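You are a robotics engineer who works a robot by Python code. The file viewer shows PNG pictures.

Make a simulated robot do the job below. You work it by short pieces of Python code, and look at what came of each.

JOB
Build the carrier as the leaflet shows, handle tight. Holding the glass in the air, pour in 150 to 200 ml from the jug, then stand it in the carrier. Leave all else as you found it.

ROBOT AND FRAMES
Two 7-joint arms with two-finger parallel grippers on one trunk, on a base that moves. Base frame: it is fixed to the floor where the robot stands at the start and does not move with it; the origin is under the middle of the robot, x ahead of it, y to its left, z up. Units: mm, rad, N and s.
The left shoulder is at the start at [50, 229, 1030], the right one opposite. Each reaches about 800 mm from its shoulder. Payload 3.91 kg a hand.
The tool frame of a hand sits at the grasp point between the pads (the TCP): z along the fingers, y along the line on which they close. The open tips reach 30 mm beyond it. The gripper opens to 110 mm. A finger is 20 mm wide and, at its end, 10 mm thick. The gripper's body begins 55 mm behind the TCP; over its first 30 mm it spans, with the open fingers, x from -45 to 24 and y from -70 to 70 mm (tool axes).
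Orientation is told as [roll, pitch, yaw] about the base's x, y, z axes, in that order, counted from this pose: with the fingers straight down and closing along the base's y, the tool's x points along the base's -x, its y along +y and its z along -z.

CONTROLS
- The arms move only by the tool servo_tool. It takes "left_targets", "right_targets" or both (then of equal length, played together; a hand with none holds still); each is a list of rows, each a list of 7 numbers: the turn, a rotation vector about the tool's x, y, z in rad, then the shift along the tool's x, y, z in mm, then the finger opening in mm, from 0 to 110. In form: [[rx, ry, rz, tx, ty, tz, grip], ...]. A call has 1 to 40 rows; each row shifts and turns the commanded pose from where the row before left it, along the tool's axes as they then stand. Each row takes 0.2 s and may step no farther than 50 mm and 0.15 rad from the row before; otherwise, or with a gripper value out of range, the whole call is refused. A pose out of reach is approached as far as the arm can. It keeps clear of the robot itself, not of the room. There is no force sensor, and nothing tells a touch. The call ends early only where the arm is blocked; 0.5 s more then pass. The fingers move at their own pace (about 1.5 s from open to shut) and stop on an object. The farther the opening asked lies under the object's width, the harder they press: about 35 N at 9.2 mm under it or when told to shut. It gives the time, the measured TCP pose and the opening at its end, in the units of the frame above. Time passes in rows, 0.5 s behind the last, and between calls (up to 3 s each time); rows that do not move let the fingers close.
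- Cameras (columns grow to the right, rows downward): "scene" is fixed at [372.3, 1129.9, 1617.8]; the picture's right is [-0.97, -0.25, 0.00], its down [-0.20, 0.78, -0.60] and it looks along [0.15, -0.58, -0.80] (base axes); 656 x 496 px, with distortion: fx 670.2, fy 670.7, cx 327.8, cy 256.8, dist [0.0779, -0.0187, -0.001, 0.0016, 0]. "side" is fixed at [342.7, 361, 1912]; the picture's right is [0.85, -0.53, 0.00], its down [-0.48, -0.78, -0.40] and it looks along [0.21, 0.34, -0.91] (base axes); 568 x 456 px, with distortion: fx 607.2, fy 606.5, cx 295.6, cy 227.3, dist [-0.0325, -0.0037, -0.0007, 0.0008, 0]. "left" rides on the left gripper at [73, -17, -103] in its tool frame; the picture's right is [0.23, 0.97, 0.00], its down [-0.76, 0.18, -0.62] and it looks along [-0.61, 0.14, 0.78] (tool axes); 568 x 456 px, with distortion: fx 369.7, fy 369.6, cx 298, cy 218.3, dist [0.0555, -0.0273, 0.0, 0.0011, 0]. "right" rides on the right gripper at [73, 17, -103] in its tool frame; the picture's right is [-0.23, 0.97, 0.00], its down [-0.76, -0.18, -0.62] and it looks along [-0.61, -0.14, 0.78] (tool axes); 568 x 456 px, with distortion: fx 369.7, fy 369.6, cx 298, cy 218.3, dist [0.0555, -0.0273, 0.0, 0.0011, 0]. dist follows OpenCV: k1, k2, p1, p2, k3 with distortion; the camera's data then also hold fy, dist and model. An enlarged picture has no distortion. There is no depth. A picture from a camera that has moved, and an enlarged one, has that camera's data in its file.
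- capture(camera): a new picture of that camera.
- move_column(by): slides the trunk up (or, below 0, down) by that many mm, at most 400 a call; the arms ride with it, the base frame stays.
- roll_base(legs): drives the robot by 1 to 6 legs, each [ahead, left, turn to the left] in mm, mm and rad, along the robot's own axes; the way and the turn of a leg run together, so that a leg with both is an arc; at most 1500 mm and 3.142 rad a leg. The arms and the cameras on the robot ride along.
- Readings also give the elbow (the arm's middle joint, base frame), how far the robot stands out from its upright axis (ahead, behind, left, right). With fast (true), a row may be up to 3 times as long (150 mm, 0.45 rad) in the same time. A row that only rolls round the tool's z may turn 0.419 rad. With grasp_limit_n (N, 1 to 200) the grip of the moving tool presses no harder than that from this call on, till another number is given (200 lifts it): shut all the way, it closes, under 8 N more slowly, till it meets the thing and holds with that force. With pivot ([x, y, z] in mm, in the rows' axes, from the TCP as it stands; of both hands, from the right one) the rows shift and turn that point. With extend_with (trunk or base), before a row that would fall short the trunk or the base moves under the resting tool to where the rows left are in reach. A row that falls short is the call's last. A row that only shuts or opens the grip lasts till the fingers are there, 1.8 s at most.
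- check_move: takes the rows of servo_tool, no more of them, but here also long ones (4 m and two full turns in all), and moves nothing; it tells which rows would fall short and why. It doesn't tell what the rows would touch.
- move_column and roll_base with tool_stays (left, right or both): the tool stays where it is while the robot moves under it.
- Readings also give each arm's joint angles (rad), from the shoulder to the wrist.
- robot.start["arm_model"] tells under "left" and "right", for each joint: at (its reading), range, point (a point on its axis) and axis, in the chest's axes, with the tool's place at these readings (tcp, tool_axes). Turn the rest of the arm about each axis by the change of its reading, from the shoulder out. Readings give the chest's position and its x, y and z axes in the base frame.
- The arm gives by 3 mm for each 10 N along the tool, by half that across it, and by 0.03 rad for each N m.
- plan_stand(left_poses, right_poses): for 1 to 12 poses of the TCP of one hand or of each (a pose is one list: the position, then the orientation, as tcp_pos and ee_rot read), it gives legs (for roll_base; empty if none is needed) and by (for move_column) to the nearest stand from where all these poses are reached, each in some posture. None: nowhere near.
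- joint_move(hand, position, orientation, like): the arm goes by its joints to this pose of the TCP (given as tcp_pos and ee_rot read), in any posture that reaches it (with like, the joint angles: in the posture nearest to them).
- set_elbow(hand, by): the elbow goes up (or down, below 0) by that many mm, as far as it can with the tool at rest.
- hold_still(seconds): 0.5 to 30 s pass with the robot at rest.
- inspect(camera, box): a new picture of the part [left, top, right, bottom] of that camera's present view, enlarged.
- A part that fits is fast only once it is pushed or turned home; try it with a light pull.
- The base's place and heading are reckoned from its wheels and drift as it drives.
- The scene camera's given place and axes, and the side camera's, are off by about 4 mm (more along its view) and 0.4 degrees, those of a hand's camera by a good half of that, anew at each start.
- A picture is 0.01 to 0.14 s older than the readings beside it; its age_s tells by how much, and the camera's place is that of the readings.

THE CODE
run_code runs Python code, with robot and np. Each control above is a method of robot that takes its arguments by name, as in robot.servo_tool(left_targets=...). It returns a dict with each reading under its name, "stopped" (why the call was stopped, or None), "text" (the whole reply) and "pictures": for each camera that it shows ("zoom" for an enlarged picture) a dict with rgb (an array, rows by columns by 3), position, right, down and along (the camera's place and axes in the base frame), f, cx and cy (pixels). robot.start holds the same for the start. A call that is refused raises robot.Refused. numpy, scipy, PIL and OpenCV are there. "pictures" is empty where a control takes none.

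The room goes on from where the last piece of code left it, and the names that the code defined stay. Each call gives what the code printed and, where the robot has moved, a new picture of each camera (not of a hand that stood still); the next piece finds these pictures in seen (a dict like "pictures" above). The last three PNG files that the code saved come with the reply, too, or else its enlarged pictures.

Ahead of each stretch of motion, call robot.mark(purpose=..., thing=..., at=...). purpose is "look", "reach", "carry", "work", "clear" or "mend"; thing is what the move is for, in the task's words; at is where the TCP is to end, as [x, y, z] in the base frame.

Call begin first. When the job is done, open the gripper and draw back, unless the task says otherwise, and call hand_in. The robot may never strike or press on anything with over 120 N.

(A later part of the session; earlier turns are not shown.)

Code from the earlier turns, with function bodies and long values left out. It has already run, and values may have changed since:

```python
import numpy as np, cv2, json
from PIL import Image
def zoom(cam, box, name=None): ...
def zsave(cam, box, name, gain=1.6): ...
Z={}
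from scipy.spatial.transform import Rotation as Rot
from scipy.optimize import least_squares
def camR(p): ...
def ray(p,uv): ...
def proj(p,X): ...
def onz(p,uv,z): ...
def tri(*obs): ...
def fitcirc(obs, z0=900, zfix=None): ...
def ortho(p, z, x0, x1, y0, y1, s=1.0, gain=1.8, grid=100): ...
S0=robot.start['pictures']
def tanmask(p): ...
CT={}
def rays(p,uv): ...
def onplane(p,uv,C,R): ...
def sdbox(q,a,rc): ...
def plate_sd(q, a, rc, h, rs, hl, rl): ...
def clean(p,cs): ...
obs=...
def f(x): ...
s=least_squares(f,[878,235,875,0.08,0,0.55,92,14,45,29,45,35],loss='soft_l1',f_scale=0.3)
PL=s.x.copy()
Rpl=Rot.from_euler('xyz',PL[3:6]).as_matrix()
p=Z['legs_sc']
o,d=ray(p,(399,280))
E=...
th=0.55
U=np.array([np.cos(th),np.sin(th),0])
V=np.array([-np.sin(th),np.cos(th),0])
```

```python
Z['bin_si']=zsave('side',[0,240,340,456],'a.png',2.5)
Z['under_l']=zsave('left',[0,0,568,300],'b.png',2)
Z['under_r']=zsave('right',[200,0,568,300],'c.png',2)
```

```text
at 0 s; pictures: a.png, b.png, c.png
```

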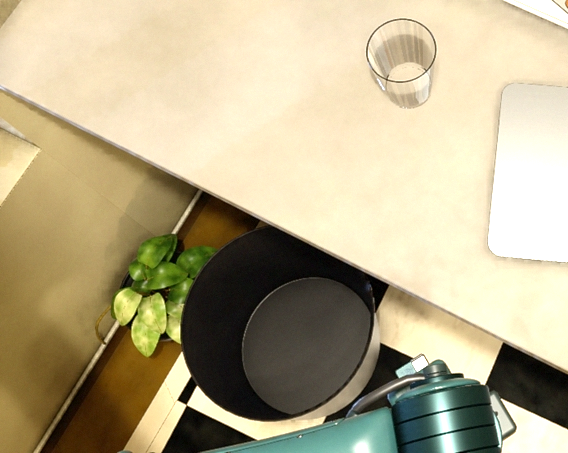

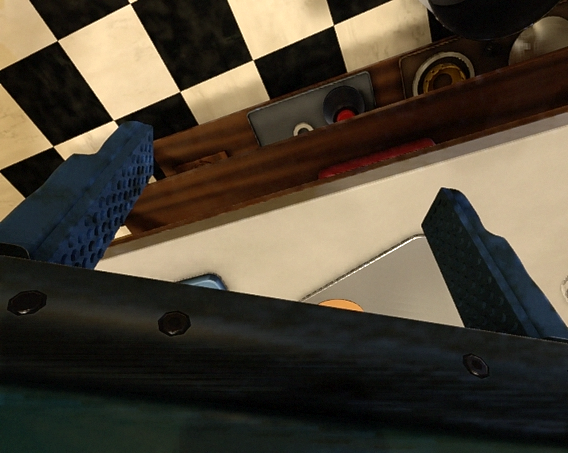

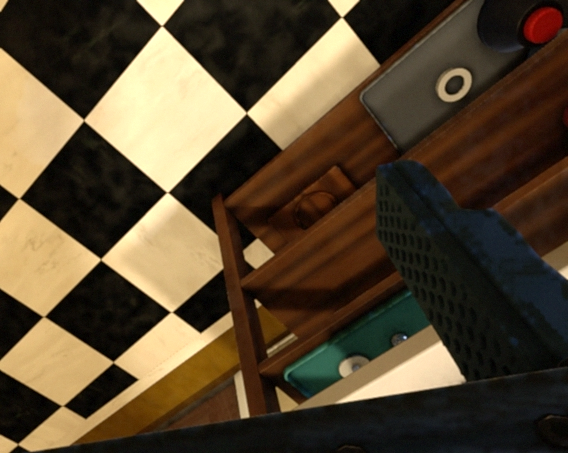

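```python
th=0.557; U=np.array([np.cos(th),np.sin(th),0]);V=np.array([-np.sin(th),np.cos(th),0]); ZZ=np.array([0,0,1.])
def uv(X): X=np.array(X,float); return np.stack([X@U,X@V,X[...,2]],-1)
def W(u,v,z): return u*U+v*V+z*ZZ
p=Z['bin_si']
c,_=fitcirc([(p,[(242,352),(262,302),(318,278),(365,300),(373,330),(265,400),(290,414)])],zfix=8);print('bin bottom',c,uv(c[:3]))
for z in (300,350,400,450):
    c,_=fitcirc([(p,[(181,330),(205,268),(262,228),(377,320),(355,380),(280,421),(205,392)])],zfix=z);print('bin rim',c,uv(c[:3]))
print('wall foot',uv(onz(p,(195,195),80)),uv(onz(p,(40,445),80)))
print('shelf foot',uv(onz(Z['under_r'],(215,197),0)))
print('counter corner',uv(onz(S0['side'],(137,33),855)),uv(onz(S0['side'],(0,205),855)),uv(onz(S0['side'],(560,195),855)))
# leaflet
BL=onz(S0['side'],(256,174),855);BR=onz(S0['side'],(456,260),855);print(uv(BL),uv(BR))
def f(x):
    e=(BR-BL)/np.linalg.norm(BR-BL); n=np.cross(ZZ,e); up=n*x[0]+ZZ*x[1]
    return np.r_[proj(S0['side'],BL+up)[0]-(288,29),proj(S0['side'],BR+up)[0]-(527,122)]
s=least_squares(f,[100,250]);print('leaf top back,up',s.x,s.fun)
AM=robot.start['arm_model']
def fk(hand,q,full=False):
    m=AM[hand]; R=np.eye(3); t=np.zeros(3); pts=[];ax=[]
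    for i in range(7):
        a=np.array(m['axis'][i]);a/=np.linalg.norm(a);p=np.array(m['point'][i])
        pts.append(R@p+t);ax.append(R@a)
        Ri=Rot.from_rotvec(a*(q[i]-m['at'][i])).as_matrix()
        t=R@(p-Ri@p)+t;R=R@Ri
    P=R@np.array(m['tcp'])+t; T=R@np.array(m['tool_axes']).T
    return (P,T,np.array(pts),np.array(ax)) if full else (P,T)
for h in ('left','right'):
    print(fk(h,np.zeros(7),True)[2:], fk(h,np.zeros(7)))
```

```text
bin bottom [190.42 762.16   8.   122.83] [564.55 546.3    8.  ]
bin rim [192.46 758.9  300.   152.74] [564.56 542.45 300.  ]
bin rim [197.12 746.56 350.   148.  ] [561.99 529.51 350.  ]
bin rim [201.78 734.22 400.   143.27] [559.42 516.57 400.  ]
bin rim [206.44 721.88 450.   138.53] [556.85 503.63 450.  ]
wall foot [702.81 862.43  80.  ] [214.65 859.    80.  ]
shelf foot [ 751.81 -430.64    0.  ]
counter corner [1171.29  857.12  855.  ] [689.77 869.76 855.  ] [1190.93 -104.35  855.  ]
[970.27 451.8  855.  ] [972.44  32.97 855.  ]
leaf top back,up [149.68 257.65] [-0.24  1.01  0.69 -0.73]
(array([[  50.  ,  164.6 ,    0.  ],
       [  50.  ,  229.  ,    0.  ],
       [  49.99,  228.99,  -93.  ],
       [  69.97,  229.01, -309.96],
       [  49.9 ,  228.97, -405.94],
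       [  49.93,  228.95, -610.02],
       [  49.89,  228.93, -665.02]]), array([[ 0., -1.,  0.],
       [ 1.,  0.,  0.],
       [-0., -0.,  1.],
       [ 0., -1., -0.],
       [ 0.,  0.,  1.],
       [-0., -1.,  0.],
       [ 0.,  0.,  1.]])) (array([  49.89,  228.9 , -800.02]), array([[-1.,  0., -0.],
       [ 0.,  1., -0.],
       [ 0., -0., -1.]]))
(array([[  50.  , -164.6 ,    0.  ],
       [  50.  , -229.  ,    0.  ],
       [  50.02, -229.03,  -93.04],
       [  70.07, -229.02, -310.05],
       [  50.13, -229.1 , -405.99],
       [  50.18, -229.11, -610.07],
       [  50.23, -229.1 , -665.07]]), array([[ 0., -1.,  0.],
       [-1.,  0., -0.],
       [ 0., -0., -1.],
       [-0., -1.,  0.],
       [-0., -0., -1.],
       [-0., -1.,  0.],
       [ 0., -0., -1.]])) (array([  50.3 , -229.12, -800.07]), array([[-1.,  0.,  0.],
       [ 0.,  1., -0.],
       [-0., -0., -1.]]))
at 0 s; pictures: none, as the robot has not moved
```

```python
Z['jug_top']=zsave('side',[120,0,215,76],'a.png',3.5)
Z['jug_h']=zsave('side',[110,40,215,135],'b.png',3)
Z['lgrip']=zsave('side',[200,395,330,456],'c.png',2.5)
JC=np.array([548.0,1137.3,856])
for z in (1075,1085,1095): print('button',uv(onz(Z['jug_si'],(236,116),z))-uv(JC))
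for z in (870,880,890,900,920): print('tip',uv(onz(Z['jug_si'],(205,398),z))-uv(JC))
for z in (1060,1075,1090): print('spout',uv(onz(Z['jug_si'],(318,5),z))-uv(JC))
print(uv(JC))
```

```text
button [-26.7   -1.84 219.  ]
button [-33.36  -8.39 229.  ]
button [-40.03 -14.94 239.  ]
tip [-87.82  33.85  14.  ]
tip [-92.59  28.25  24.  ]
tip [-97.35  22.64  34.  ]
tip [-102.12   17.03   44.  ]
tip [-111.66    5.82   64.  ]
spout [ 70.6    8.22 204.  ]
spout [ 59.06  -1.62 219.  ]
spout [ 47.53 -11.45 234.  ]
[1066.39  675.7   856.  ]
at 0 s; pictures: a.png, b.png, c.png
```

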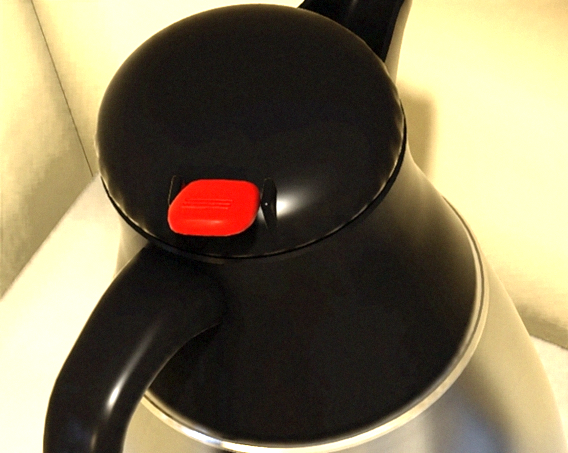

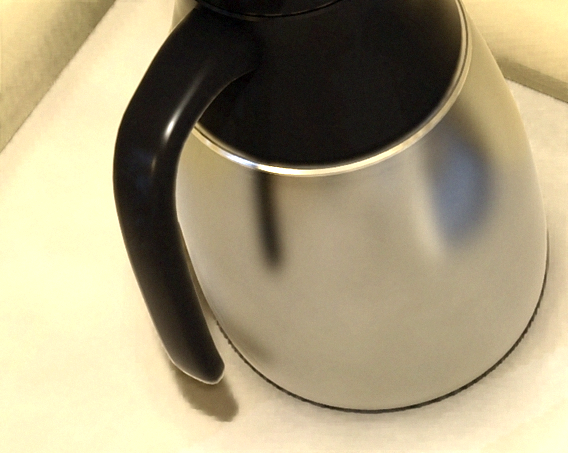

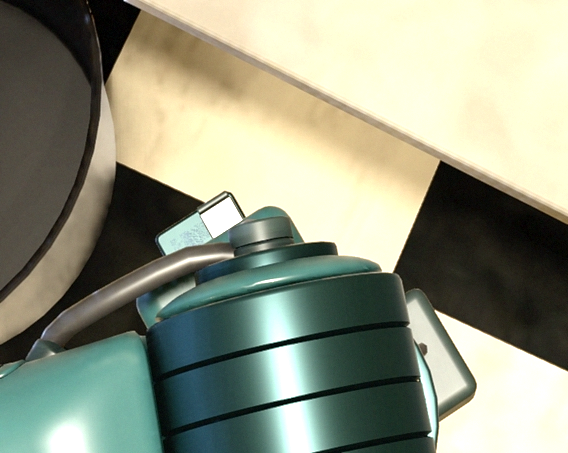

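```python
def legs_end(legs):
    x=y=h=0
    for a,l,t in legs:
        if abs(t)>1e-6 and (a or l):
            s,c=np.sin(t)/t,(1-np.cos(t))/t; dx,dy=s*a-c*l,c*a+s*l
        else: dx,dy=a,l
        x+=np.cos(h)*dx-np.sin(h)*dy;y+=np.sin(h)*dx+np.cos(h)*dy;h+=t
    return x,y,h
for u in (950,1000,1050,1080,1110,1140,1170,1250):
    r=robot.plan_stand(left_poses=[list(W(u,250,1000))+[0,0,th]],right_poses=[list(W(u,-200,1000))+[0,0,th]])
    if r.get('legs') is not None and not isinstance(r.get('legs'),str):
        x,y,h=legs_end(r['legs']); print(u,r['legs'],r['by'],uv([x,y,0]),h)
    else: print(u,r['text'])
```

```text
950 [[300.0, 300.0, 0.0], [0.0, 0.0, 0.524]] 100.0 [413.25  96.06   0.  ] 0.524
1000 [[300.0, 300.0, 0.0], [0.0, 0.0, 0.524]] 100.0 [413.25  96.06   0.  ] 0.524
1050 legs: None
by: None
1080 legs: None
by: None
1110 legs: None
by: None
1140 legs: None
by: None
1170 legs: None
by: None
1250 legs: None
by: None
at 0 s; pictures: scene, side
```

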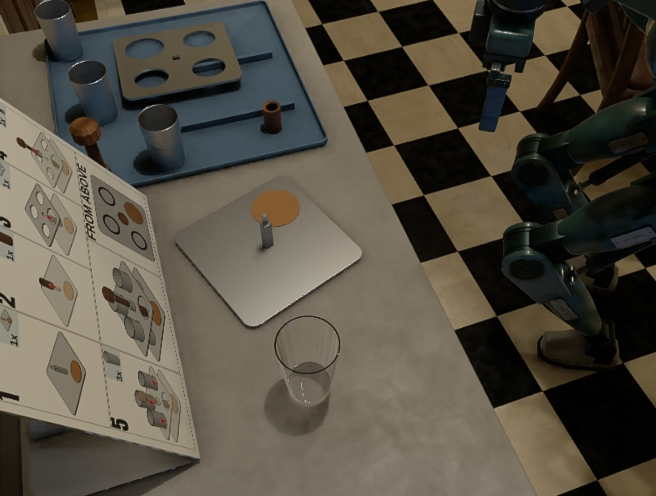

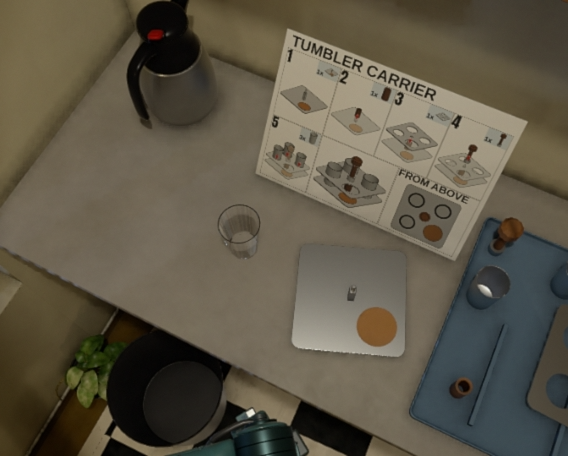

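```python
R0=np.diag([-1.,1,-1])
def e2R(e): return Rot.from_euler('xyz',e).as_matrix()@R0
def R2e(R): return Rot.from_matrix(R@R0.T).as_euler('xyz')
LAST=robot.start
def show(r):
    global LAST
    LAST=r
    for h in ('left','right'):
        if h+'_tcp_pos' in r:
            print(h,'xyz',r[h+'_tcp_pos'],'uv',uv(r[h+'_tcp_pos']),'rot',r[h+'_ee_rot'],'grip',r[h+'_grip_width'],'q',r[h+'_joint angles'],'elbow',uv(r[h+'_elbow']))
    print('stopped',r['stopped'],'clock',r.get('clock'),'base',r.get('robot x, y, heading'),'chest',r.get('chest position'))
    return r
tgt=W(413,85,0); t=th-0.002
s_,c_=np.sin(t)/t,(1-np.cos(t))/t
a=(s_*tgt[0]+c_*tgt[1])/(s_*s_+c_*c_); l=(-c_*tgt[0]+s_*tgt[1])/(s_*s_+c_*c_)
robot.mark(purpose='reach',thing='spacer sleeve of the carrier',at=[662,352,915])
r=show(robot.move_column(by=110))
r=show(robot.roll_base(legs=[[float(a),float(l),float(t)]])); print(r['text'])
```

```text
left xyz [336.8, 407.6, 1166.9] uv [ 501.37  167.94 1166.9 ] rot [-0.002, -0.001, 0.0] grip 109.9 q [0.103, 2.112, 0.22, 1.838, 2.185, -1.712, 0.346] elbow [ 305.71  392.52 1301.7 ]
right xyz [352.3, 17.7, 1206.7] uv [ 308.41 -171.22 1206.7 ] rot [-0.001, 0.0, 0.0] grip 110.0 q [1.995, 0.148, -1.218, 1.534, -1.131, 1.967, -1.588] elbow [ 144.17 -393.5  1276.6 ]
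stopped None clock 1.9 base [-0.6, 0.2, 0.002] chest [-0.1, 0.3, 1139.2]
left xyz [366.2, 810.4, 1168.5] uv [ 739.26  494.32 1168.5 ] rot [0.0, 0.0, 0.571] grip 109.9 q [0.103, 2.114, 0.222, 1.836, 2.185, -1.714, 0.346] elbow [ 456.12  575.58 1303.7 ]
right xyz [589.7, 489.3, 1206.3] uv [ 759.23  103.6  1206.3 ] rot [0.0, -0.001, 0.567] grip 110.0 q [1.997, 0.147, -1.216, 1.532, -1.129, 1.969, -1.588] elbow [ 739.42 -171.28 1272.9 ]
stopped None clock 4.8 base [299.5, 288.0, 0.571] chest [303.1, 285.4, 1139.0]
clock: 4.8
left_tcp_pos: [366.2, 810.4, 1168.5]
left_ee_rot: [0.0, 0.0, 0.571]
left_grip_width: 109.9
left_joint angles: [0.103, 2.114, 0.222, 1.836, 2.185, -1.714, 0.346]
left_elbow: [82.9, 729.7, 1303.7]
right_tcp_pos: [589.7, 489.3, 1206.3]
right_ee_rot: [0.0, -0.001, 0.567]
right_grip_width: 110.0
right_joint angles: [1.997, 0.147, -1.216, 1.532, -1.129, 1.969, -1.588]
right_elbow: [718.2, 245.5, 1272.9]
trunk travel left (down, up): [-359.0, 144.0]
robot x, y, heading: [299.5, 288.0, 0.571]
stands out: [404.0, 295.0, 563.0, 319.0]
chest position: [303.1, 285.4, 1139.0]
chest axes: [[0.8422, 0.5392, -0.0003], [-0.5392, 0.8422, -0.0002], [0.0001, 0.0003, 1.0]]
at 5 s; pictures: scene, right, left, side
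```

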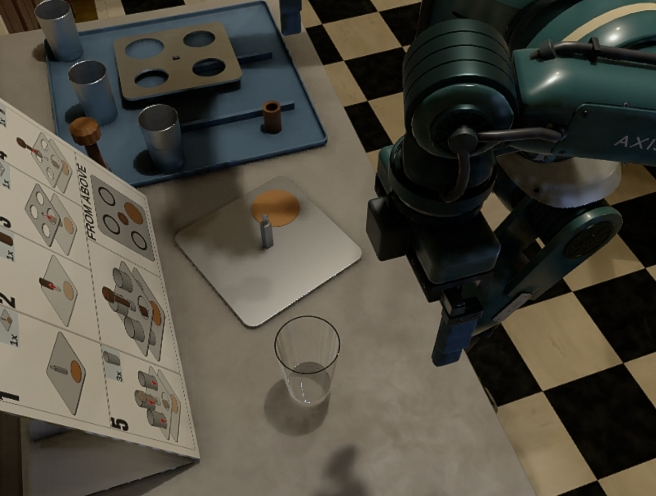

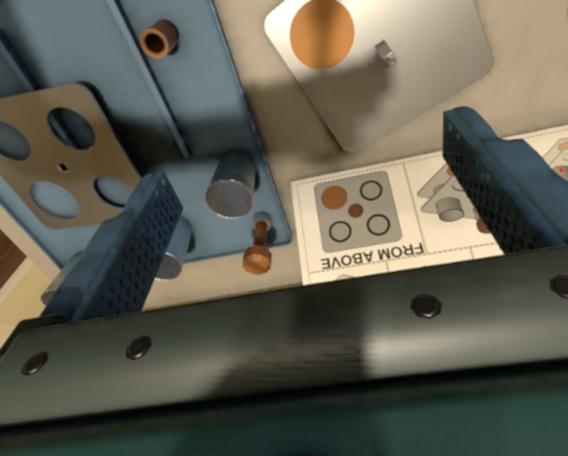

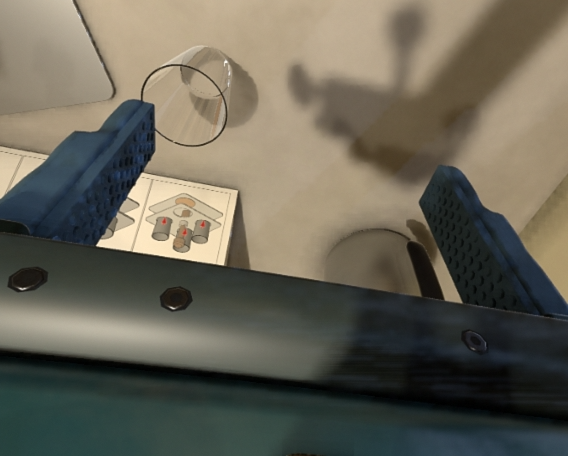

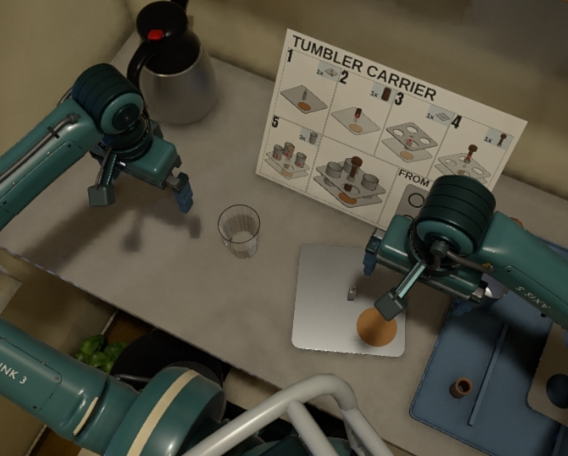

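```python
S1=dict(seen); r1=LAST
for rr,S in ((robot.start,S0),(r1,S1)):
    for h in ('left','right'):
        P=np.array(rr[h+'_tcp_pos']);R=e2R(rr[h+'_ee_rot']);p=S[h]
        print(h,R.T@(p['position']-P),np.round((camR(p)@R).ravel(),4).tolist())
Z['r1_base']=zsave('right',[255,0,500,160],'a.png',1.4)
Z['r1_sl']=zsave('right',[110,0,215,85],'b.png',1.6)
Z['r1_t1']=zsave('right',[180,140,330,285],'c.png',1.6)
for n,X,k in (('post',[599.7,584.6,924.2],'r1_base'),('cork',[609.4,516,859.2],'r1_base'),('sl',[662.4,352.1,904.8],'r1_sl'),('t1',[799.1,462.5,945.5],'r1_t1'),('knob',[883.5,519.9,965],'r1_t1')): print(n,proj(Z[k],X))
```

```text
left [  74.3   -17.6  -101.89] [0.2268, 0.9739, -0.0009, -0.7606, 0.1765, -0.6247, -0.6083, 0.1424, 0.7808]
right [  71.78   15.67 -103.02] [-0.2297, 0.9733, -0.0017, -0.7612, -0.1808, -0.6228, -0.6065, -0.1418, 0.7824]
left [  73.89  -16.6  -101.3 ] [0.2275, 0.9738, -0.0001, -0.7615, 0.1778, -0.6233, -0.607, 0.1419, 0.782]
right [  72.81   16.56 -105.87] [-0.2257, 0.9742, -0.0001, -0.7624, -0.1767, -0.6225, -0.6065, -0.1405, 0.7826]
post [[301.45 196.84]]
cork [[139.83 125.73]]
sl [[197.34 226.86]]
t1 [[174.42 186.42]]
knob [[257.74 399.91]]
at 5 s; pictures: a.png, b.png, c.png
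```

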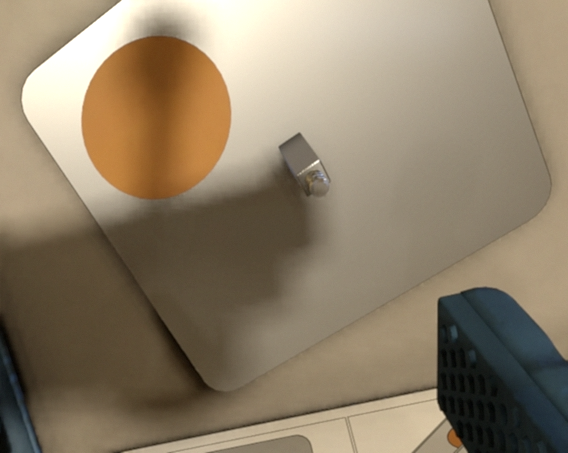

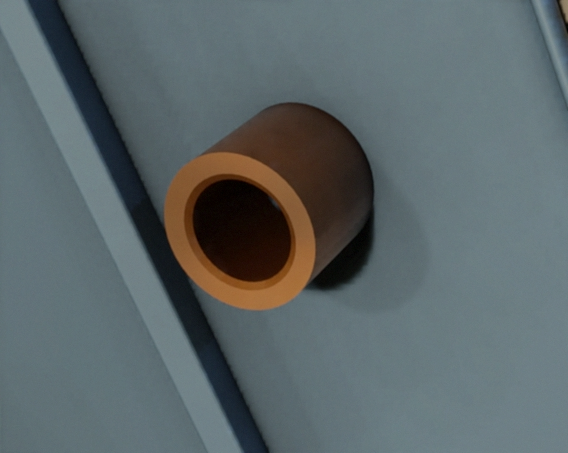

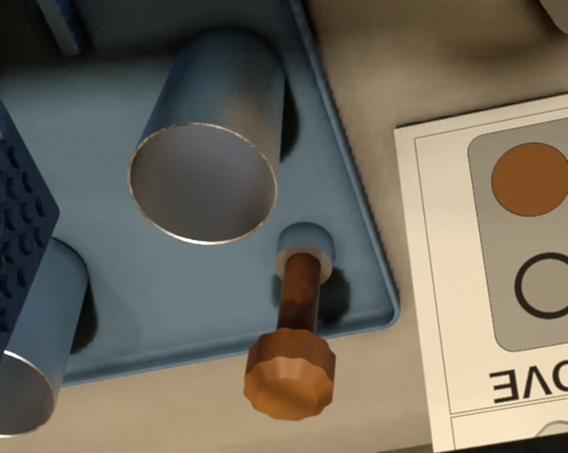

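```python
from scipy.ndimage import map_coordinates, gaussian_filter, gaussian_filter1d
# ---- features
FE={}  # name -> dict(kind, x)
FE['cork']=dict(kind='circ',x=np.array([609.4,516,859.2,36.]))
FE['stud']=dict(kind='circ',x=np.array([599.7,584.6,924.2,3.05]))
FE['sl']=dict(kind='circ',x=np.array([662.4,352.1,904.8,14.]))
FE['t1']=dict(kind='circ',x=np.array([799.1,462.5,945.5,28.5]))
FE['knob']=dict(kind='circ',x=np.array([883.5,519.9,965,13.]))
FE['glass']=dict(kind='circ',x=np.array([486.9,776.9,955.5,36.3]))
FE['base']=dict(kind='sq',x=np.array([599.7,584.6,858.7,0.97,100.,16.]))
FE['plate']=dict(kind='plate',x=np.array([873.7,241.6,875.25,0.112,0,0.552,100,16.3,49.3,29.5,49.3,35.]))
def sqpts(a,rc,n=120):
    out=[]
    for k in range(4):
        Rk=Rot.from_euler('z',k*np.pi/2).as_matrix()[:2,:2]
        s=[(a,y) for y in np.linspace(-(a-rc),a-rc,n//5,endpoint=False)]+[(a-rc+rc*np.cos(t),a-rc+rc*np.sin(t)) for t in np.linspace(0,np.pi/2,n//20,endpoint=False)]
        out+= [Rk@np.array(q) for q in s]
    return np.array(out)
def cpts(c,r,n=48): t=np.linspace(0,2*np.pi,n,endpoint=False); return np.array(c)+r*np.stack([np.cos(t),np.sin(t)],1)
def geom(kind,x):
    if kind=='circ': return x[:3],np.eye(3),(lambda q: np.linalg.norm(q,axis=1)-x[3]),(lambda:[cpts((0,0),x[3])])
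    if kind=='sq': return x[:3],Rot.from_euler('z',x[3]).as_matrix(),(lambda q: sdbox(q,x[4],x[5])),(lambda:[sqpts(x[4],x[5])])
    if kind=='plate':
        a,rc,h,rs,hl,rl=x[6:]
        return x[:3],Rot.from_euler('xyz',x[3:6]).as_matrix(),(lambda q: plate_sd(q,*x[6:])),(lambda:[sqpts(a,rc),cpts((h,h),rs,32),cpts((-h,h),rs,32),cpts((-h,-h),rs,32),cpts((hl,-hl),rl,32)])
def curves(kind,x):
    C,R,sd,pts=geom(kind,x); return [C+np.c_[q,np.zeros(len(q))]@R.T for q in pts()]
def snap(p,cvs,rng=5,shift=(0,0),mode='edge',thr=3.0,sig=1.0):
    im=np.sqrt(p['rgb'].astype(float)/255)*255; im=gaussian_filter(im,(0.7,0.7,0)); H,Wd=im.shape[:2]; out=[]
    for X in cvs:
        q=proj(p,X)+np.array(shift); tg=np.roll(q,-1,0)-np.roll(q,1,0); n=np.stack([tg[:,1],-tg[:,0]],1); n/=np.linalg.norm(n,axis=1)[:,None]+1e-9
        s=np.arange(-rng-3,rng+3.01,0.25)
        for qi,ni in zip(q,n):
            if not(rng+4<qi[0]<Wd-rng-5 and rng+4<qi[1]<H-rng-5): continue
            L=qi+s[:,None]*ni
            pr=np.stack([map_coordinates(im[...,c],[L[:,1],L[:,0]],order=1) for c in range(3)],1)
            if mode=='edge': g=np.linalg.norm(gaussian_filter1d(pr,sig*4,axis=0,order=1)*4,axis=1)
            elif mode=='dark': g=gaussian_filter1d(pr.mean(1),sig*4,order=2)*16
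            else: g=-gaussian_filter1d(pr.mean(1),sig*4,order=2)*16
            gi=g[12:-12]; j=np.argmax(gi)
            if gi[j]>thr and 0<j<len(gi)-1: out.append(L[12+j])
    return np.array(out)
# ---- cameras: corrections = mount (per camera) then shot noise
CAM={k:np.zeros(6) for k in ('scene','side','left','right')}
SHOT={}
def corr(p,cam,shot=None,cams=None,shots=None):
    cams=CAM if cams is None else cams; shots=SHOT if shots is None else shots
    d=cams[cam]+(shots[shot] if shot in shots else 0)
    R=camR(p); q=dict(p); q['position']=np.array(p['position'])+R.T@d[:3]
    Rn=Rot.from_rotvec(d[3:]/1000).as_matrix().T@R; q['right'],q['down'],q['along']=Rn; return q
OBS=[]
def addobs(p,cam,shot,name,rng=5,shift=(0,0),mode='edge',**kw):
    pc=corr(p,cam,shot); P=snap(pc,curves(FE[name]['kind'],FE[name]['x']),rng,shift,mode,**kw)
    OBS[:]=[o for o in OBS if not(o['p'] is p and o['name']==name)]
    if len(P)>5: OBS.append(dict(p=p,cam=cam,shot=shot,name=name,P=P,mode=mode))
    if shot is not None and shot not in SHOT: SHOT[shot]=np.zeros(6)
    return len(P)
PRI={'scene':[12,12,5,10,10,10],'side':[12,12,5,8,8,14],'left':[2,2,3,4,4,4],'right':[2,2,3,4,4,4]}
def solve(verbose=True):
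    names=sorted({o['name'] for o in OBS}); shots=list(SHOT); cams=list(CAM)
    x0=np.concatenate([CAM[c] for c in cams]+[SHOT[s] for s in shots]+[FE[n]['x'] for n in names])
    def un(x):
        i=0;c={};s={};f={}
        for k in cams: c[k]=x[i:i+6];i+=6
        for k in shots: s[k]=x[i:i+6];i+=6
        for k in names: n=len(FE[k]['x']);f[k]=x[i:i+n];i+=n
        return c,s,f
    for o in OBS:
        if 'd' not in o: o['d']=rays(o['p'],o['P'])[1]@camR(o['p']).T
    def res(o,c,s,f):
        d=c[o['cam']]+(s[o['shot']] if o['shot'] in s else 0)
        if 'R' not in o: o['R']=camR(o['p'])
        R=o['R']; org=np.array(o['p']['position'])+R.T@d[:3]; D=o['d']@(Rot.from_rotvec(d[3:]/1000).as_matrix().T@R)
        C,Rf,sd,_=geom(FE[o['name']]['kind'],f[o['name']]); n=Rf[:,2]; t=((C-org)@n)/(D@n)
        return sd(((org+D*t[:,None]-C)@Rf)[:,:2])
    def F(x):
        c,s,f=un(x); out=[]
        for o in OBS:
            e=res(o,c,s,f)/0.25; e=np.sign(e)*np.sqrt(np.log1p(e*e)+1e-12); out.append(e*min(1,np.sqrt(24/len(e))))
        for k in cams: out.append(c[k]/np.array(PRI[k]))
        for k in shots: out.append(s[k]/np.array([.7,.7,.7,1.2,1.2,1.2]))
        for k in names:
            out.append((f[k]-FE[k]['x'])/200)
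            if 'pri' in FE[k]: out.append(FE[k]['pri'](f[k],f))
        return np.concatenate(out)
    sol=least_squares(F,x0,x_scale='jac',max_nfev=60); c,s,f=un(sol.x)
    CAM.update(c);SHOT.update(s)
    for k in names: FE[k]['x']=f[k]
    if verbose:
        for k in cams: print(k,CAM[k])
        for k in shots: print(k,SHOT[k])
        for k in names: print(k,FE[k]['x'], uv(FE[k]['x'][:3]))
        print([(o['name'],o['shot'] or o['cam'],len(o['P']),round(float(np.median(np.abs(res(o,c,s,f)))),2)) for o in OBS])
def overlay(p,cam,shot,names=(),extra=(),gain=1.6,name=None,pts=True):
    im=np.clip(255*(p['rgb']/255.*gain)**0.9,0,255).astype(np.uint8).copy(); pc=corr(p,cam,shot) if cam else p
    for X in [c for n in names for c in curves(FE[n]['kind'],FE[n]['x'])]+list(extra):
        q=proj(pc,X); cv2.polylines(im,[np.round(np.clip(q,-5000,5000)*16).astype(np.int32)],True,(0,255,0),1,cv2.LINE_AA,4)
    if pts:
        for o in OBS:
            if o['p'] is p:
                for q in o['P']: cv2.circle(im,(int(round(q[0])),int(round(q[1]))),1,(255,0,0),-1)
    if name: Image.fromarray(im).save(name)
    return im
for k,cam,ns in (('base_sc','scene',['cork','base']),('base_si','side',['cork','base']),('post_sc','scene',['stud']),('post_si','side',['stud']),('sl_sc','scene',['sl']),('sl_si','side',['sl']),('h_sc','scene',['knob']),('h_si','side',['knob']),('plate_sc','scene',['plate']),('plate_si2','side',['plate'])):
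    for n in ns: print(k,n,addobs(Z[k],cam,None,n,rng=5,thr=1.0),end='; ')
for k,cam,n,m in (('gl_sc','scene','glass','dark'),('gl_si','side','glass','dark'),('t1_sc','scene','t1','bright'),('t_si','side','t1','bright')): print(k,addobs(Z[k],cam,None,n,rng=5,mode=m,thr=1.0),end='; ')
def sh(k,n,uvp,cam,shot): return np.array(uvp)-proj(corr(Z[k],cam,shot),FE[n]['x'][:3])[0]
for k,n,c,m in (('r1_base','cork',(156,117),'edge'),('r1_sl','sl',(240,231),'edge'),('r1_t1','t1',(202,183),'bright')):
    print(addobs(Z[k],'right','r1',n,rng=7,shift=sh(k,n,c,'right','r1'),mode=m,thr=1.0))
solve()
overlay(Z['r1_base'],'right','r1',['cork','base','stud'],name='a.png');overlay(Z['base_sc'],'scene',None,['cork','base','stud'],name='b.png');overlay(Z['r1_t1'],'right','r1',['t1','knob'],name='c.png');
```

```text
base_sc cork 47; base_sc base 93; base_si cork 48; base_si base 92; post_sc stud 45; post_si stud 48; sl_sc sl 30; sl_si sl 30; h_sc knob 27; h_si knob 34; plate_sc plate 244; plate_si2 plate 46; gl_sc 48; gl_si 48; t1_sc 48; t_si 42; 48
47
47
scene [ 9.58 -2.94  1.12 -7.26 -4.77 -9.74]
side [ -2.21   0.06   2.6    1.49  -7.39 -13.05]
left [ 0. -0. -0.  0.  0.  0.]
right [-0.01  0.46 -0.56  2.31  1.24  6.15]
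r1 [-0.    0.06 -0.03  0.21  0.11  0.55]
base [592.86 591.44 861.54   0.94  98.85  16.64] [815.9  188.63 861.54]
cork [603.05 523.56 862.98  35.66] [788.67 125.63 862.98]
glass [478.5  780.43 959.89  35.93] [818.74 409.51 959.89]
knob [875.22 530.95 967.09  12.88] [1023.6   -11.98  967.09]
plate [868.55 253.18 873.99   0.12   0.     0.56  99.31  16.45  48.58  28.63  48.61  34.14] [ 871.1  -244.24  873.99]
sl [658.45 360.93 905.16  13.87] [749.73 -41.71 905.16]
stud [592.74 591.19 927.19   2.93] [815.67 188.48 927.19]
t1 [792.01 472.89 947.22  28.24] [922.29 -17.28 947.22]
[('cork', 'scene', 47, 0.21), ('base', 'scene', 93, 0.34), ('cork', 'side', 48, 0.07), ('base', 'side', 92, 0.29), ('stud', 'scene', 45, 0.03), ('stud', 'side', 48, 0.03), ('sl', 'scene', 30, 0.06), ('sl', 'side', 30, 0.02), ('knob', 'scene', 27, 0.06), ('knob', 'side', 34, 0.05), ('plate', 'scene', 244, 0.06), ('plate', 'side', 46, 0.11), ('glass', 'scene', 48, 0.06), ('glass', 'side', 48, 0.12), ('t1', 'scene', 48, 0.09), ('t1', 'side', 42, 0.15), ('cork', 'r1', 48, 0.1), ('sl', 'r1', 47, 0.06), ('t1', 'r1', 47, 0.07)]
at 5 s; pictures: a.png, b.png, c.png
```

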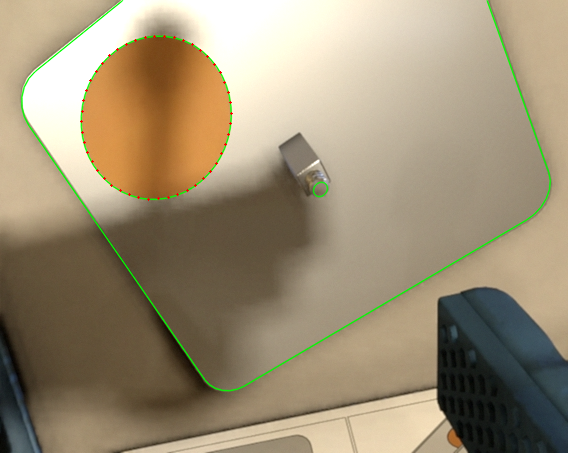

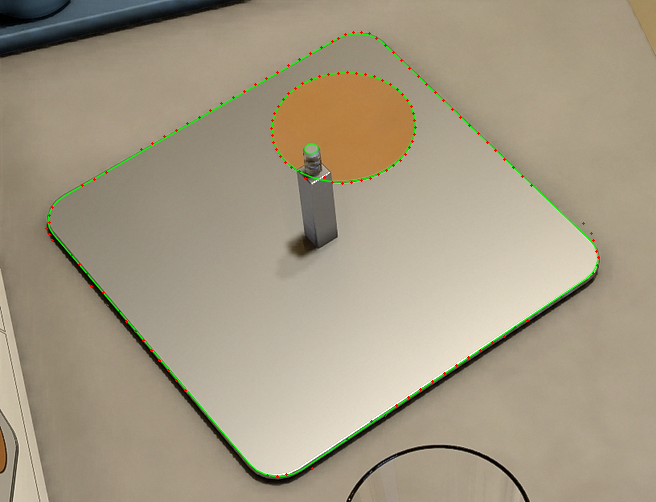

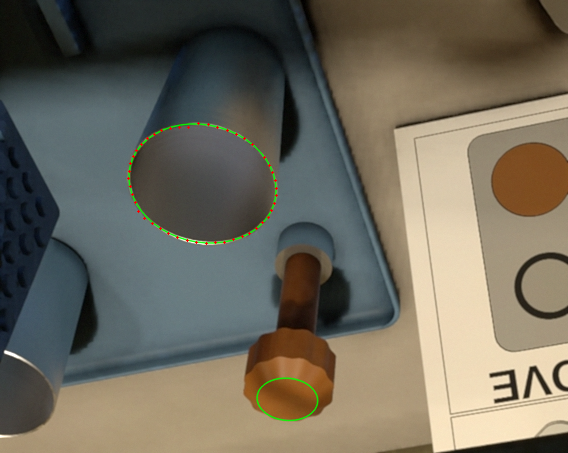

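```python
Z['r1_plate']=zoom('right',[0,75,190,240]); Z['r1_post']=zoom('right',[345,20,435,90]); Z['r1_knob']=zoom('right',[215,200,310,280]); Z['l1_glass']=zoom('left',[110,30,270,160]); Z['l1_base']=zoom('left',[0,0,160,130])
c=onz(corr(Z['t23_sc'],'scene'),(315,268),946.5); FE['t2']=dict(kind='circ',x=np.r_[c,28.3])
c=onz(corr(Z['t23_sc'],'scene'),(193,41),946.5); FE['t3']=dict(kind='circ',x=np.r_[c,28.3])
for n in ('t2','t3'):
    FE[n]['pri']=lambda x,f: np.array([(x[2]-f['t1'][2])/0.1,(x[3]-f['t1'][3])/0.1])
    print(addobs(Z['t23_sc'],'scene',None,n,rng=4,mode='bright',thr=1.0))
print(addobs(Z['r1_plate'],'right','r1','plate',rng=6,thr=1.5),addobs(Z['r1_base'],'right','r1','base',rng=5,thr=1.0))
overlay(Z['r1_plate'],'right','r1',['plate','t2','t3'],name='a.png',gain=2);overlay(Z['r1_post'],'right','r1',['stud'],name='b.png');overlay(Z['l1_glass'],'left','l1',['glass'],name='c.png');
```

```text
48
41
168 85
at 5 s; pictures: a.png, b.png, c.png
```

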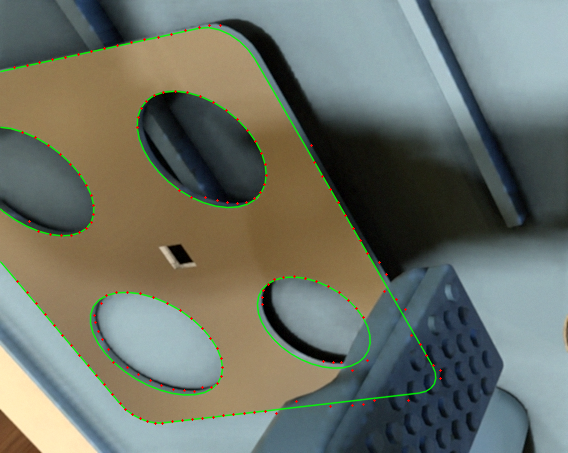

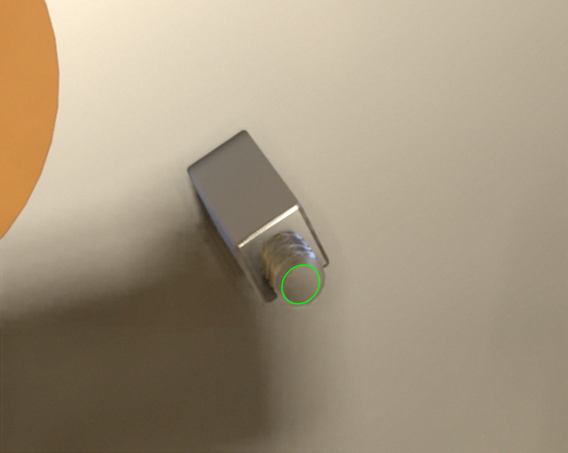

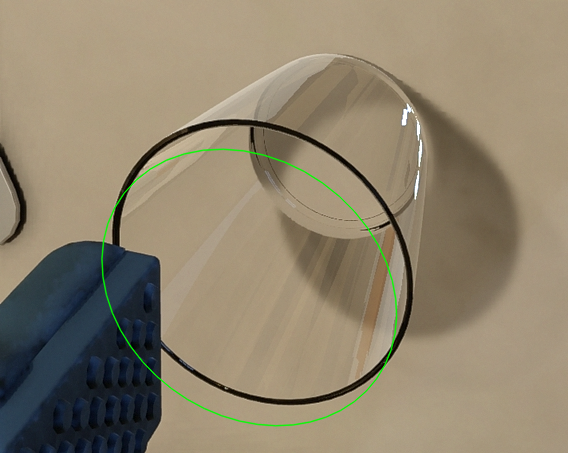

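```python
print(addobs(Z['l1_glass'],'left','l1','glass',rng=7,shift=(13,-25),mode='dark',thr=1.5))
print(addobs(Z['r1_post'],'right','r1','stud',rng=4,thr=0.5),addobs(Z['r1_knob'],'right','r1','knob',rng=5,thr=0.5))
solve()
def pose(r,h): return np.array(r[h+'_tcp_pos'],float),e2R(r[h+'_ee_rot'])
def fingers(P,R,g):
    out=[]
    for s in (-1,1):
        y0,y1=s*g/2,s*(g/2+10)
        out.append(P+np.array([[-10,y0,30],[10,y0,30],[10,y1,30],[-10,y1,30]])@R.T)
        out.append(P+np.array([[-10,y0,30],[10,y0,30],[10,y0,-30],[-10,y0,-30]])@R.T)
    return out
Z['f_sc']=zoom('scene',[400,270,510,380]);Z['f_si']=zoom('side',[150,160,215,225]);Z['f_si2']=zoom('side',[345,220,410,290])
ex=fingers(*pose(r1,'left'),110)+fingers(*pose(r1,'right'),110)
overlay(Z['f_sc'],'scene',None,extra=ex,name='a.png',gain=3);overlay(Z['f_si'],'side',None,extra=ex,name='b.png',gain=2.5);overlay(Z['f_si2'],'side',None,extra=ex,name='c.png',gain=2.5);
```

```text
44
41 46
scene [ 14.05  -0.37   1.31  -5.79  -6.98 -10.89]
side [ -4.62   0.11   1.24  -0.92  -6.87 -15.47]
left [-1.18  2.15  0.27 -0.66 -1.36 -1.2 ]
right [ 0.23 -1.85 -0.77  2.46  0.64  3.26]
r1 [ 0.03 -0.23 -0.04  0.22  0.06  0.29]
l1 [-0.14  0.26  0.01 -0.06 -0.12 -0.11]
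base [590.74 590.43 858.61   0.94  98.92  15.81] [813.57 188.89 858.61]
cork [601.26 522.4  860.28  35.77] [786.54 125.58 860.28]
glass [475.66 779.95 957.31  36.02] [816.08 410.6  957.31]
knob [874.01 530.64 965.17  12.93] [1022.42  -11.61  965.17]
plate [868.18 251.78 871.93   0.12   0.     0.56  99.61  16.54  48.72  28.68  48.74  34.21] [ 870.05 -245.24  871.93]
sl [657.21 359.49 902.85  13.92] [747.91 -42.28 902.85]
stud [590.66 590.42 924.81   2.95] [813.5  188.93 924.81]
t1 [790.76 472.15 945.14  28.32] [920.83 -17.24 945.14]
t2 [934.03 407.81 945.14  28.33] [1008.44 -147.6   945.14]
t3 [1060.13  278.55  945.14   28.31] [1047.14 -323.98  945.14]
[('cork', 'scene', 47, 0.26), ('base', 'scene', 93, 0.61), ('cork', 'side', 48, 0.06), ('base', 'side', 92, 0.12), ('stud', 'scene', 45, 0.02), ('stud', 'side', 48, 0.04), ('sl', 'scene', 30, 0.06), ('sl', 'side', 30, 0.01), ('knob', 'scene', 27, 0.07), ('knob', 'side', 34, 0.06), ('plate', 'scene', 244, 0.07), ('plate', 'side', 46, 0.12), ('glass', 'scene', 48, 0.07), ('glass', 'side', 48, 0.11), ('t1', 'scene', 48, 0.08), ('t1', 'side', 42, 0.12), ('cork', 'r1', 48, 0.12), ('sl', 'r1', 47, 0.04), ('t1', 'r1', 47, 0.07), ('t2', 'scene', 48, 0.06), ('t3', 'scene', 41, 0.08), ('plate', 'r1', 168, 0.12), ('base', 'r1', 85, 0.21), ('glass', 'l1', 44, 0.14), ('stud', 'r1', 41, 0.04), ('knob', 'r1', 46, 0.09)]
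at 5 s; pictures: a.png, b.png, c.png
```

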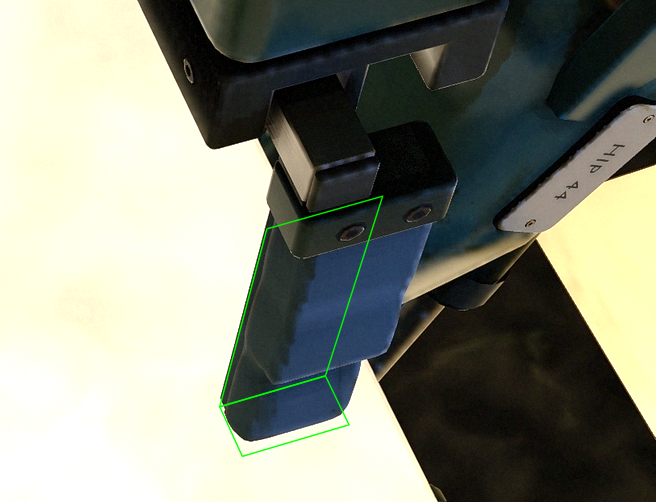

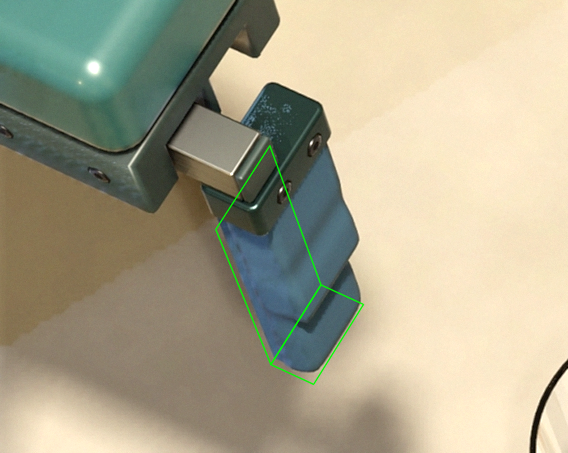

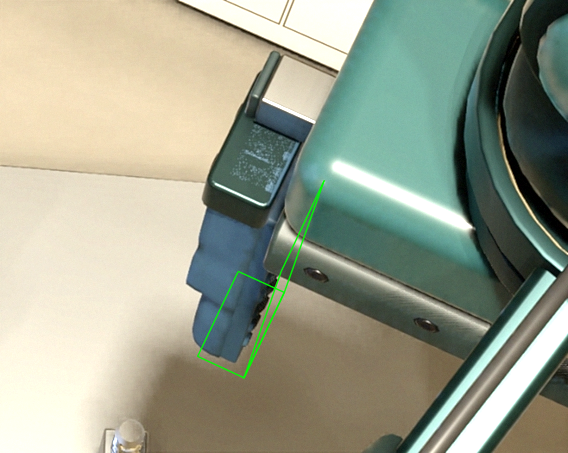

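```python
def keepfar(o):
    k=FE[o['name']]; C,R,sd,_=geom(k['kind'],k['x']); pc=corr(o['p'],o['cam'],o['shot']); q=onplane(pc,o['P'],C,R)
    g=np.stack([sd(q+[.1,0])-sd(q-[.1,0]),sd(q+[0,.1])-sd(q-[0,.1])],1); g/=np.linalg.norm(g,axis=1)[:,None]+1e-9
    cam=((pc['position']-C)@R); vdir=cam[:2]-q; vdir/=cam[2]
    m=(g*vdir).sum(1)<0.03; o['P']=o['P'][m]; o.pop('d',None)
for o in OBS:
    if o['name'] in('base',) or (o['name']=='cork' and o['cam']=='scene'): keepfar(o)
FE['base']['pri']=lambda x,f: np.array([(x[0]-f['stud'][0])/0.1,(x[1]-f['stud'][1])/0.1,(x[5]-16)/1,(x[4]-f['plate'][6])/0.3])
solve()
from scipy.spatial.transform import Slerp
CMD={h:dict(P=pose(r1,h)[0],R=pose(r1,h)[1],g=110.) for h in ('left','right')}
def Rz(a): return Rot.from_euler('z',a).as_matrix()
def down(yaw): return Rz(yaw)@R0
def path(h,wps,v=45.,w=0.13,blend=40.,ease=True,n=None):
    # wps: list of (P,R,g[,speed]) ; returns list of (P,R,g) samples, one per row
    Ps=[CMD[h]['P']];Rs=[CMD[h]['R']];G=[CMD[h]['g']];sp=[]
    for wp in wps:
        Ps.append(np.array(wp[0],float) if wp[0] is not None else Ps[-1]);Rs.append(wp[1] if wp[1] is not None else Rs[-1]);G.append(wp[2] if wp[2] is not None else G[-1]);sp.append(wp[3] if len(wp)>3 else v)
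    Ps=np.array(Ps);RR=Rot.from_matrix(np.array(Rs))
    dur=np.array([max(np.linalg.norm(Ps[i+1]-Ps[i])/sp[i],(RR[i].inv()*RR[i+1]).magnitude()/w,1e-3) for i in range(len(wps))]);T=np.r_[0,np.cumsum(dur)];sl=Slerp(T,RR)
    def lin(t): t=min(max(t,0),T[-1]); return np.array([np.interp(t,T,Ps[:,k]) for k in range(3)]),sl(t),np.interp(t,T,G)
    bl=[0]+[min(0.5*dur[i-1],0.5*dur[i],blend/max(sp[i-1],sp[i])) for i in range(1,len(wps))]
    def at(t):
        for i in range(1,len(wps)):
            b=bl[i]
            if b>1e-3 and abs(t-T[i])<b:
                s=(t-T[i]+b)/(2*b); A=lin(T[i]-b+s*b);B=lin(T[i]+s*b)
                return (1-s)*A[0]+s*B[0],A[1]*Rot.from_rotvec(s*(A[1].inv()*B[1]).as_rotvec()),(1-s)*A[2]+s*B[2]
        return lin(t)
    ta=min(1.5,T[-1]) if ease else 0
    N=n or max(1,int(np.ceil(T[-1]+ta))); out=[]; tot=T[-1]+ta
    for k in range(1,N+1):
        t=k/N*tot
        s=t if ta==0 else (t*t/(2*ta) if t<ta else (T[-1]-(tot-t)**2/(2*ta) if t>tot-ta else t-ta/2))
        P,R,g=at(s); out.append((P,R.as_matrix(),g))
    return out
def torows(h,smp):
    P,R=CMD[h]['P'],CMD[h]['R'];rows=[]
    for Pn,Rn,g in smp:
        rows.append([float(x) for x in np.r_[Rot.from_matrix(R.T@Rn).as_rotvec(),R.T@(Pn-P),np.clip(g,0,110)]]);P,R=Pn,Rn
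    return rows
def check(**smps):
    r=robot.check_move(**{h+'_targets':torows(h,s) for h,s in smps.items()}); print('check:',r['text']); return r
def run(left=None,right=None,**kw):
    sm={h:list(s) for h,s in (('left',left),('right',right)) if s}
    N=max(len(s) for s in sm.values())
    for s in sm.values(): s+= [s[-1]]*(N-len(s))
    for i in range(0,N,40):
        r=robot.servo_tool(**{h+'_targets':torows(h,s[i:i+40]) for h,s in sm.items()},**kw)
        for h,s in sm.items():
            P,R,g=s[min(i+40,N)-1]; CMD[h]=dict(P=P,R=R,g=g)
        if r['stopped']: print('STOPPED',r['text']); break
    global LAST; LAST=r
    for h in sm:
        P,R=pose(r,h); print(h,'uv',uv(P),'rot',r[h+'_ee_rot'],'grip',r[h+'_grip_width'],'meas-cmd(uv)',uv(P-CMD[h]['P']),'mrad',1000*Rot.from_matrix(R@CMD[h]['R'].T).as_rotvec(),'q',r[h+'_joint angles'],'elb',uv(r[h+'_elbow']))
    print('clock',r['clock'],'chest',r['chest position'],'rows',N)
    return r
SL=FE['sl']['x'][:3].copy()
robot.mark(purpose='reach',thing='spacer sleeve of the carrier',at=[float(x) for x in SL])
s=path('right',[(SL+[0,0,150],down(th),60),(SL+[0,0,65],None,52)])
check(right=s); r2=run(right=s)
```

```text
scene [ 13.31  -0.09   0.71  -5.43  -6.14 -11.2 ]
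side [ -4.74   1.45   1.58   0.34  -6.64 -15.8 ]
left [-1.19  2.13  0.26 -0.64 -1.37 -1.2 ]
right [ 0.19 -1.86 -0.78  2.24  0.73  3.23]
r1 [ 0.02 -0.23 -0.04  0.2   0.07  0.29]
l1 [-0.15  0.26  0.01 -0.06 -0.12 -0.11]
base [590.78 590.4  859.38   0.94  98.74  15.56] [813.59 188.85 859.38]
cork [601.31 522.38 860.72  35.71] [786.57 125.54 860.72]
glass [475.78 779.94 957.05  36.05] [816.17 410.53 957.05]
knob [874.1  530.69 965.23  12.93] [1022.52  -11.61  965.23]
plate [867.97 252.03 872.4    0.11   0.     0.56  99.51  16.32  48.68  28.65  48.71  34.19] [ 870.   -244.91  872.4 ]
sl [657.18 359.59 903.21  13.92] [747.94 -42.17 903.21]
stud [590.75 590.41 924.84   2.95] [813.57 188.87 924.84]
t1 [790.79 472.18 945.26  28.32] [920.88 -17.24 945.26]
t2 [934.07 407.87 945.26  28.33] [1008.49 -147.57  945.26]
t3 [1060.14  278.56  945.26   28.31] [1047.15 -323.98  945.26]
[('cork', 'scene', 25, 0.07), ('base', 'scene', 53, 0.49), ('cork', 'side', 48, 0.08), ('base', 'side', 68, 0.13), ('stud', 'scene', 45, 0.03), ('stud', 'side', 48, 0.05), ('sl', 'scene', 30, 0.06), ('sl', 'side', 30, 0.01), ('knob', 'scene', 27, 0.07), ('knob', 'side', 34, 0.05), ('plate', 'scene', 244, 0.07), ('plate', 'side', 46, 0.14), ('glass', 'scene', 48, 0.07), ('glass', 'side', 48, 0.1), ('t1', 'scene', 48, 0.09), ('t1', 'side', 42, 0.13), ('cork', 'r1', 48, 0.11), ('sl', 'r1', 47, 0.04), ('t1', 'r1', 47, 0.07), ('t2', 'scene', 48, 0.06), ('t3', 'scene', 41, 0.07), ('plate', 'r1', 168, 0.12), ('base', 'r1', 77, 0.34), ('glass', 'l1', 44, 0.14), ('stud', 'r1', 41, 0.05), ('knob', 'r1', 46, 0.08)]
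check: every row is in reach
right uv [749.64 -42.52 969.  ] rot [0.002, 0.004, 0.559] grip 52.5 meas-cmd(uv) [ 1.7  -0.34  0.79] mrad [-0.42  4.45  2.  ] q [1.703, 0.747, -1.649, 2.22, -1.482, 1.522, -1.663] elb [ 703.27 -337.73 1173.2 ]
clock 7.0 chest [302.9, 286.7, 1141.7] rows 9
at 7 s; pictures: scene, right, side
```

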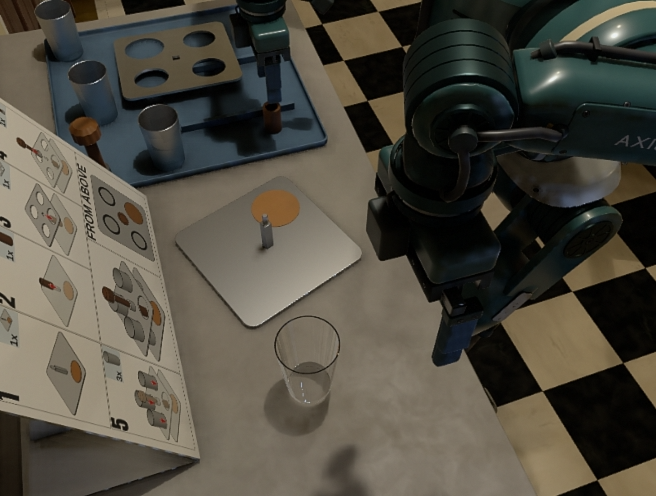

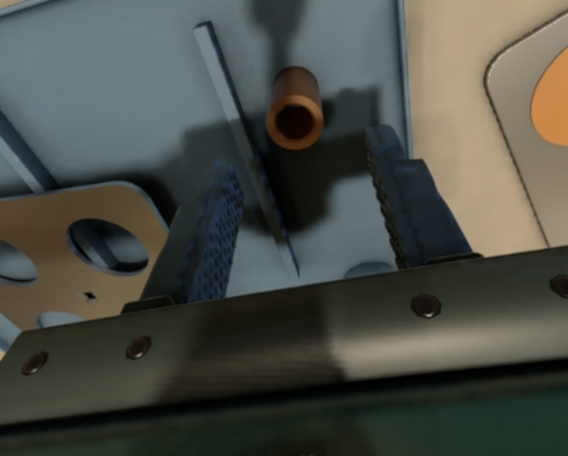

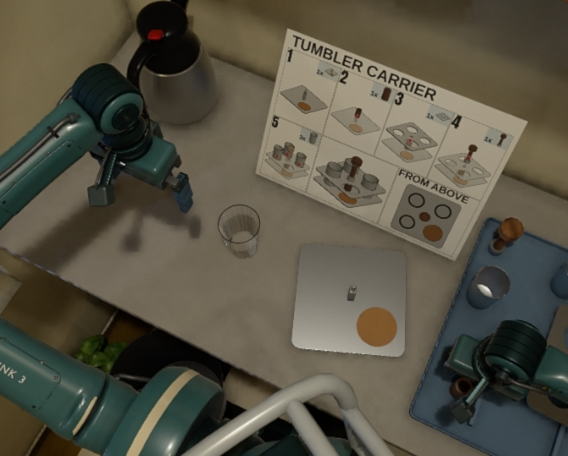

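```python
def camtool(r,p,h):
    P,R=pose(r,h); return R.T@(p['position']-P)
print(camtool(r2,seen['right'],'right'))
Z['r2_sl']=zoom('right',[235,55,355,165]); Z['r2_plate']=zoom('right',[0,170,190,335]); Z['r2_base']=zoom('right',[440,0,568,250]); Z['r2_all']=zoom('right',[150,50,450,300])
print(addobs(Z['r2_sl'],'right','r2','sl',rng=14,thr=1.5),addobs(Z['r2_plate'],'right','r2','plate',rng=7,thr=2))
solve()
Z['f_sc']=zoom('scene',[225,40,325,140])
ex=fingers(*pose(r2,'right'),52)
overlay(Z['r2_all'],'right','r2',['sl'],extra=ex,name='a.png',gain=2.5);overlay(Z['r2_plate'],'right','r2',['plate'],name='b.png',gain=2);overlay(Z['f_sc'],'scene',None,['sl'],extra=ex,name='c.png',gain=3);
```

```text
[  73.59   17.67 -102.67]
48 64
scene [ 13.19   1.71  -1.56  -5.74  -6.8  -11.89]
side [ -4.03   1.32  -0.76   0.31  -7.12 -16.52]
left [-0.51  1.95  1.19 -0.53 -0.35 -0.88]
right [-0.62 -1.73 -0.09  2.12  0.6   2.83]
r1 [ 0.15 -0.4   0.52  0.35  0.89  0.16]
l1 [-0.06  0.24  0.06 -0.05 -0.03 -0.08]
r2 [-0.23  0.19 -0.52 -0.16 -0.84  0.1 ]
base [591.93 590.82 855.96   0.94  99.27  15.63] [814.79 188.59 855.96]
cork [602.59 522.45 857.31  35.9 ] [787.69 124.92 857.31]
glass [476.15 781.22 954.28  36.24] [817.17 411.42 954.28]
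knob [876.8  531.01 962.38  13.  ] [1024.98  -12.76  962.38]
plate [870.94 250.88 868.93   0.11   0.     0.56 100.03  16.42  48.95  28.81  48.93  34.36] [ 871.92 -247.46  868.93]
sl [658.91 358.83 899.96  14.  ] [749.   -43.73 899.96]
stud [591.9  590.81 921.82   2.96] [814.76 188.6  921.82]
t1 [793.12 472.13 942.29  28.47] [922.82 -18.51 942.29]
t2 [937.18 407.63 942.29  28.48] [1011.02 -149.42  942.29]
t3 [1063.99  277.82  942.29   28.46] [1050.03 -326.64  942.29]
[('cork', 'scene', 25, 0.07), ('base', 'scene', 53, 0.46), ('cork', 'side', 48, 0.08), ('base', 'side', 68, 0.13), ('stud', 'scene', 45, 0.03), ('stud', 'side', 48, 0.05), ('sl', 'scene', 30, 0.07), ('sl', 'side', 30, 0.02), ('knob', 'scene', 27, 0.07), ('knob', 'side', 34, 0.05), ('plate', 'scene', 244, 0.07), ('plate', 'side', 46, 0.13), ('glass', 'scene', 48, 0.07), ('glass', 'side', 48, 0.1), ('t1', 'scene', 48, 0.09), ('t1', 'side', 42, 0.13), ('cork', 'r1', 48, 0.11), ('sl', 'r1', 47, 0.04), ('t1', 'r1', 47, 0.07), ('t2', 'scene', 48, 0.06), ('t3', 'scene', 41, 0.08), ('plate', 'r1', 168, 0.13), ('base', 'r1', 77, 0.34), ('glass', 'l1', 44, 0.13), ('stud', 'r1', 41, 0.05), ('knob', 'r1', 46, 0.08), ('sl', 'r2', 48, 0.02), ('plate', 'r2', 64, 0.08)]
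at 7 s; pictures: a.png, b.png, c.png
```

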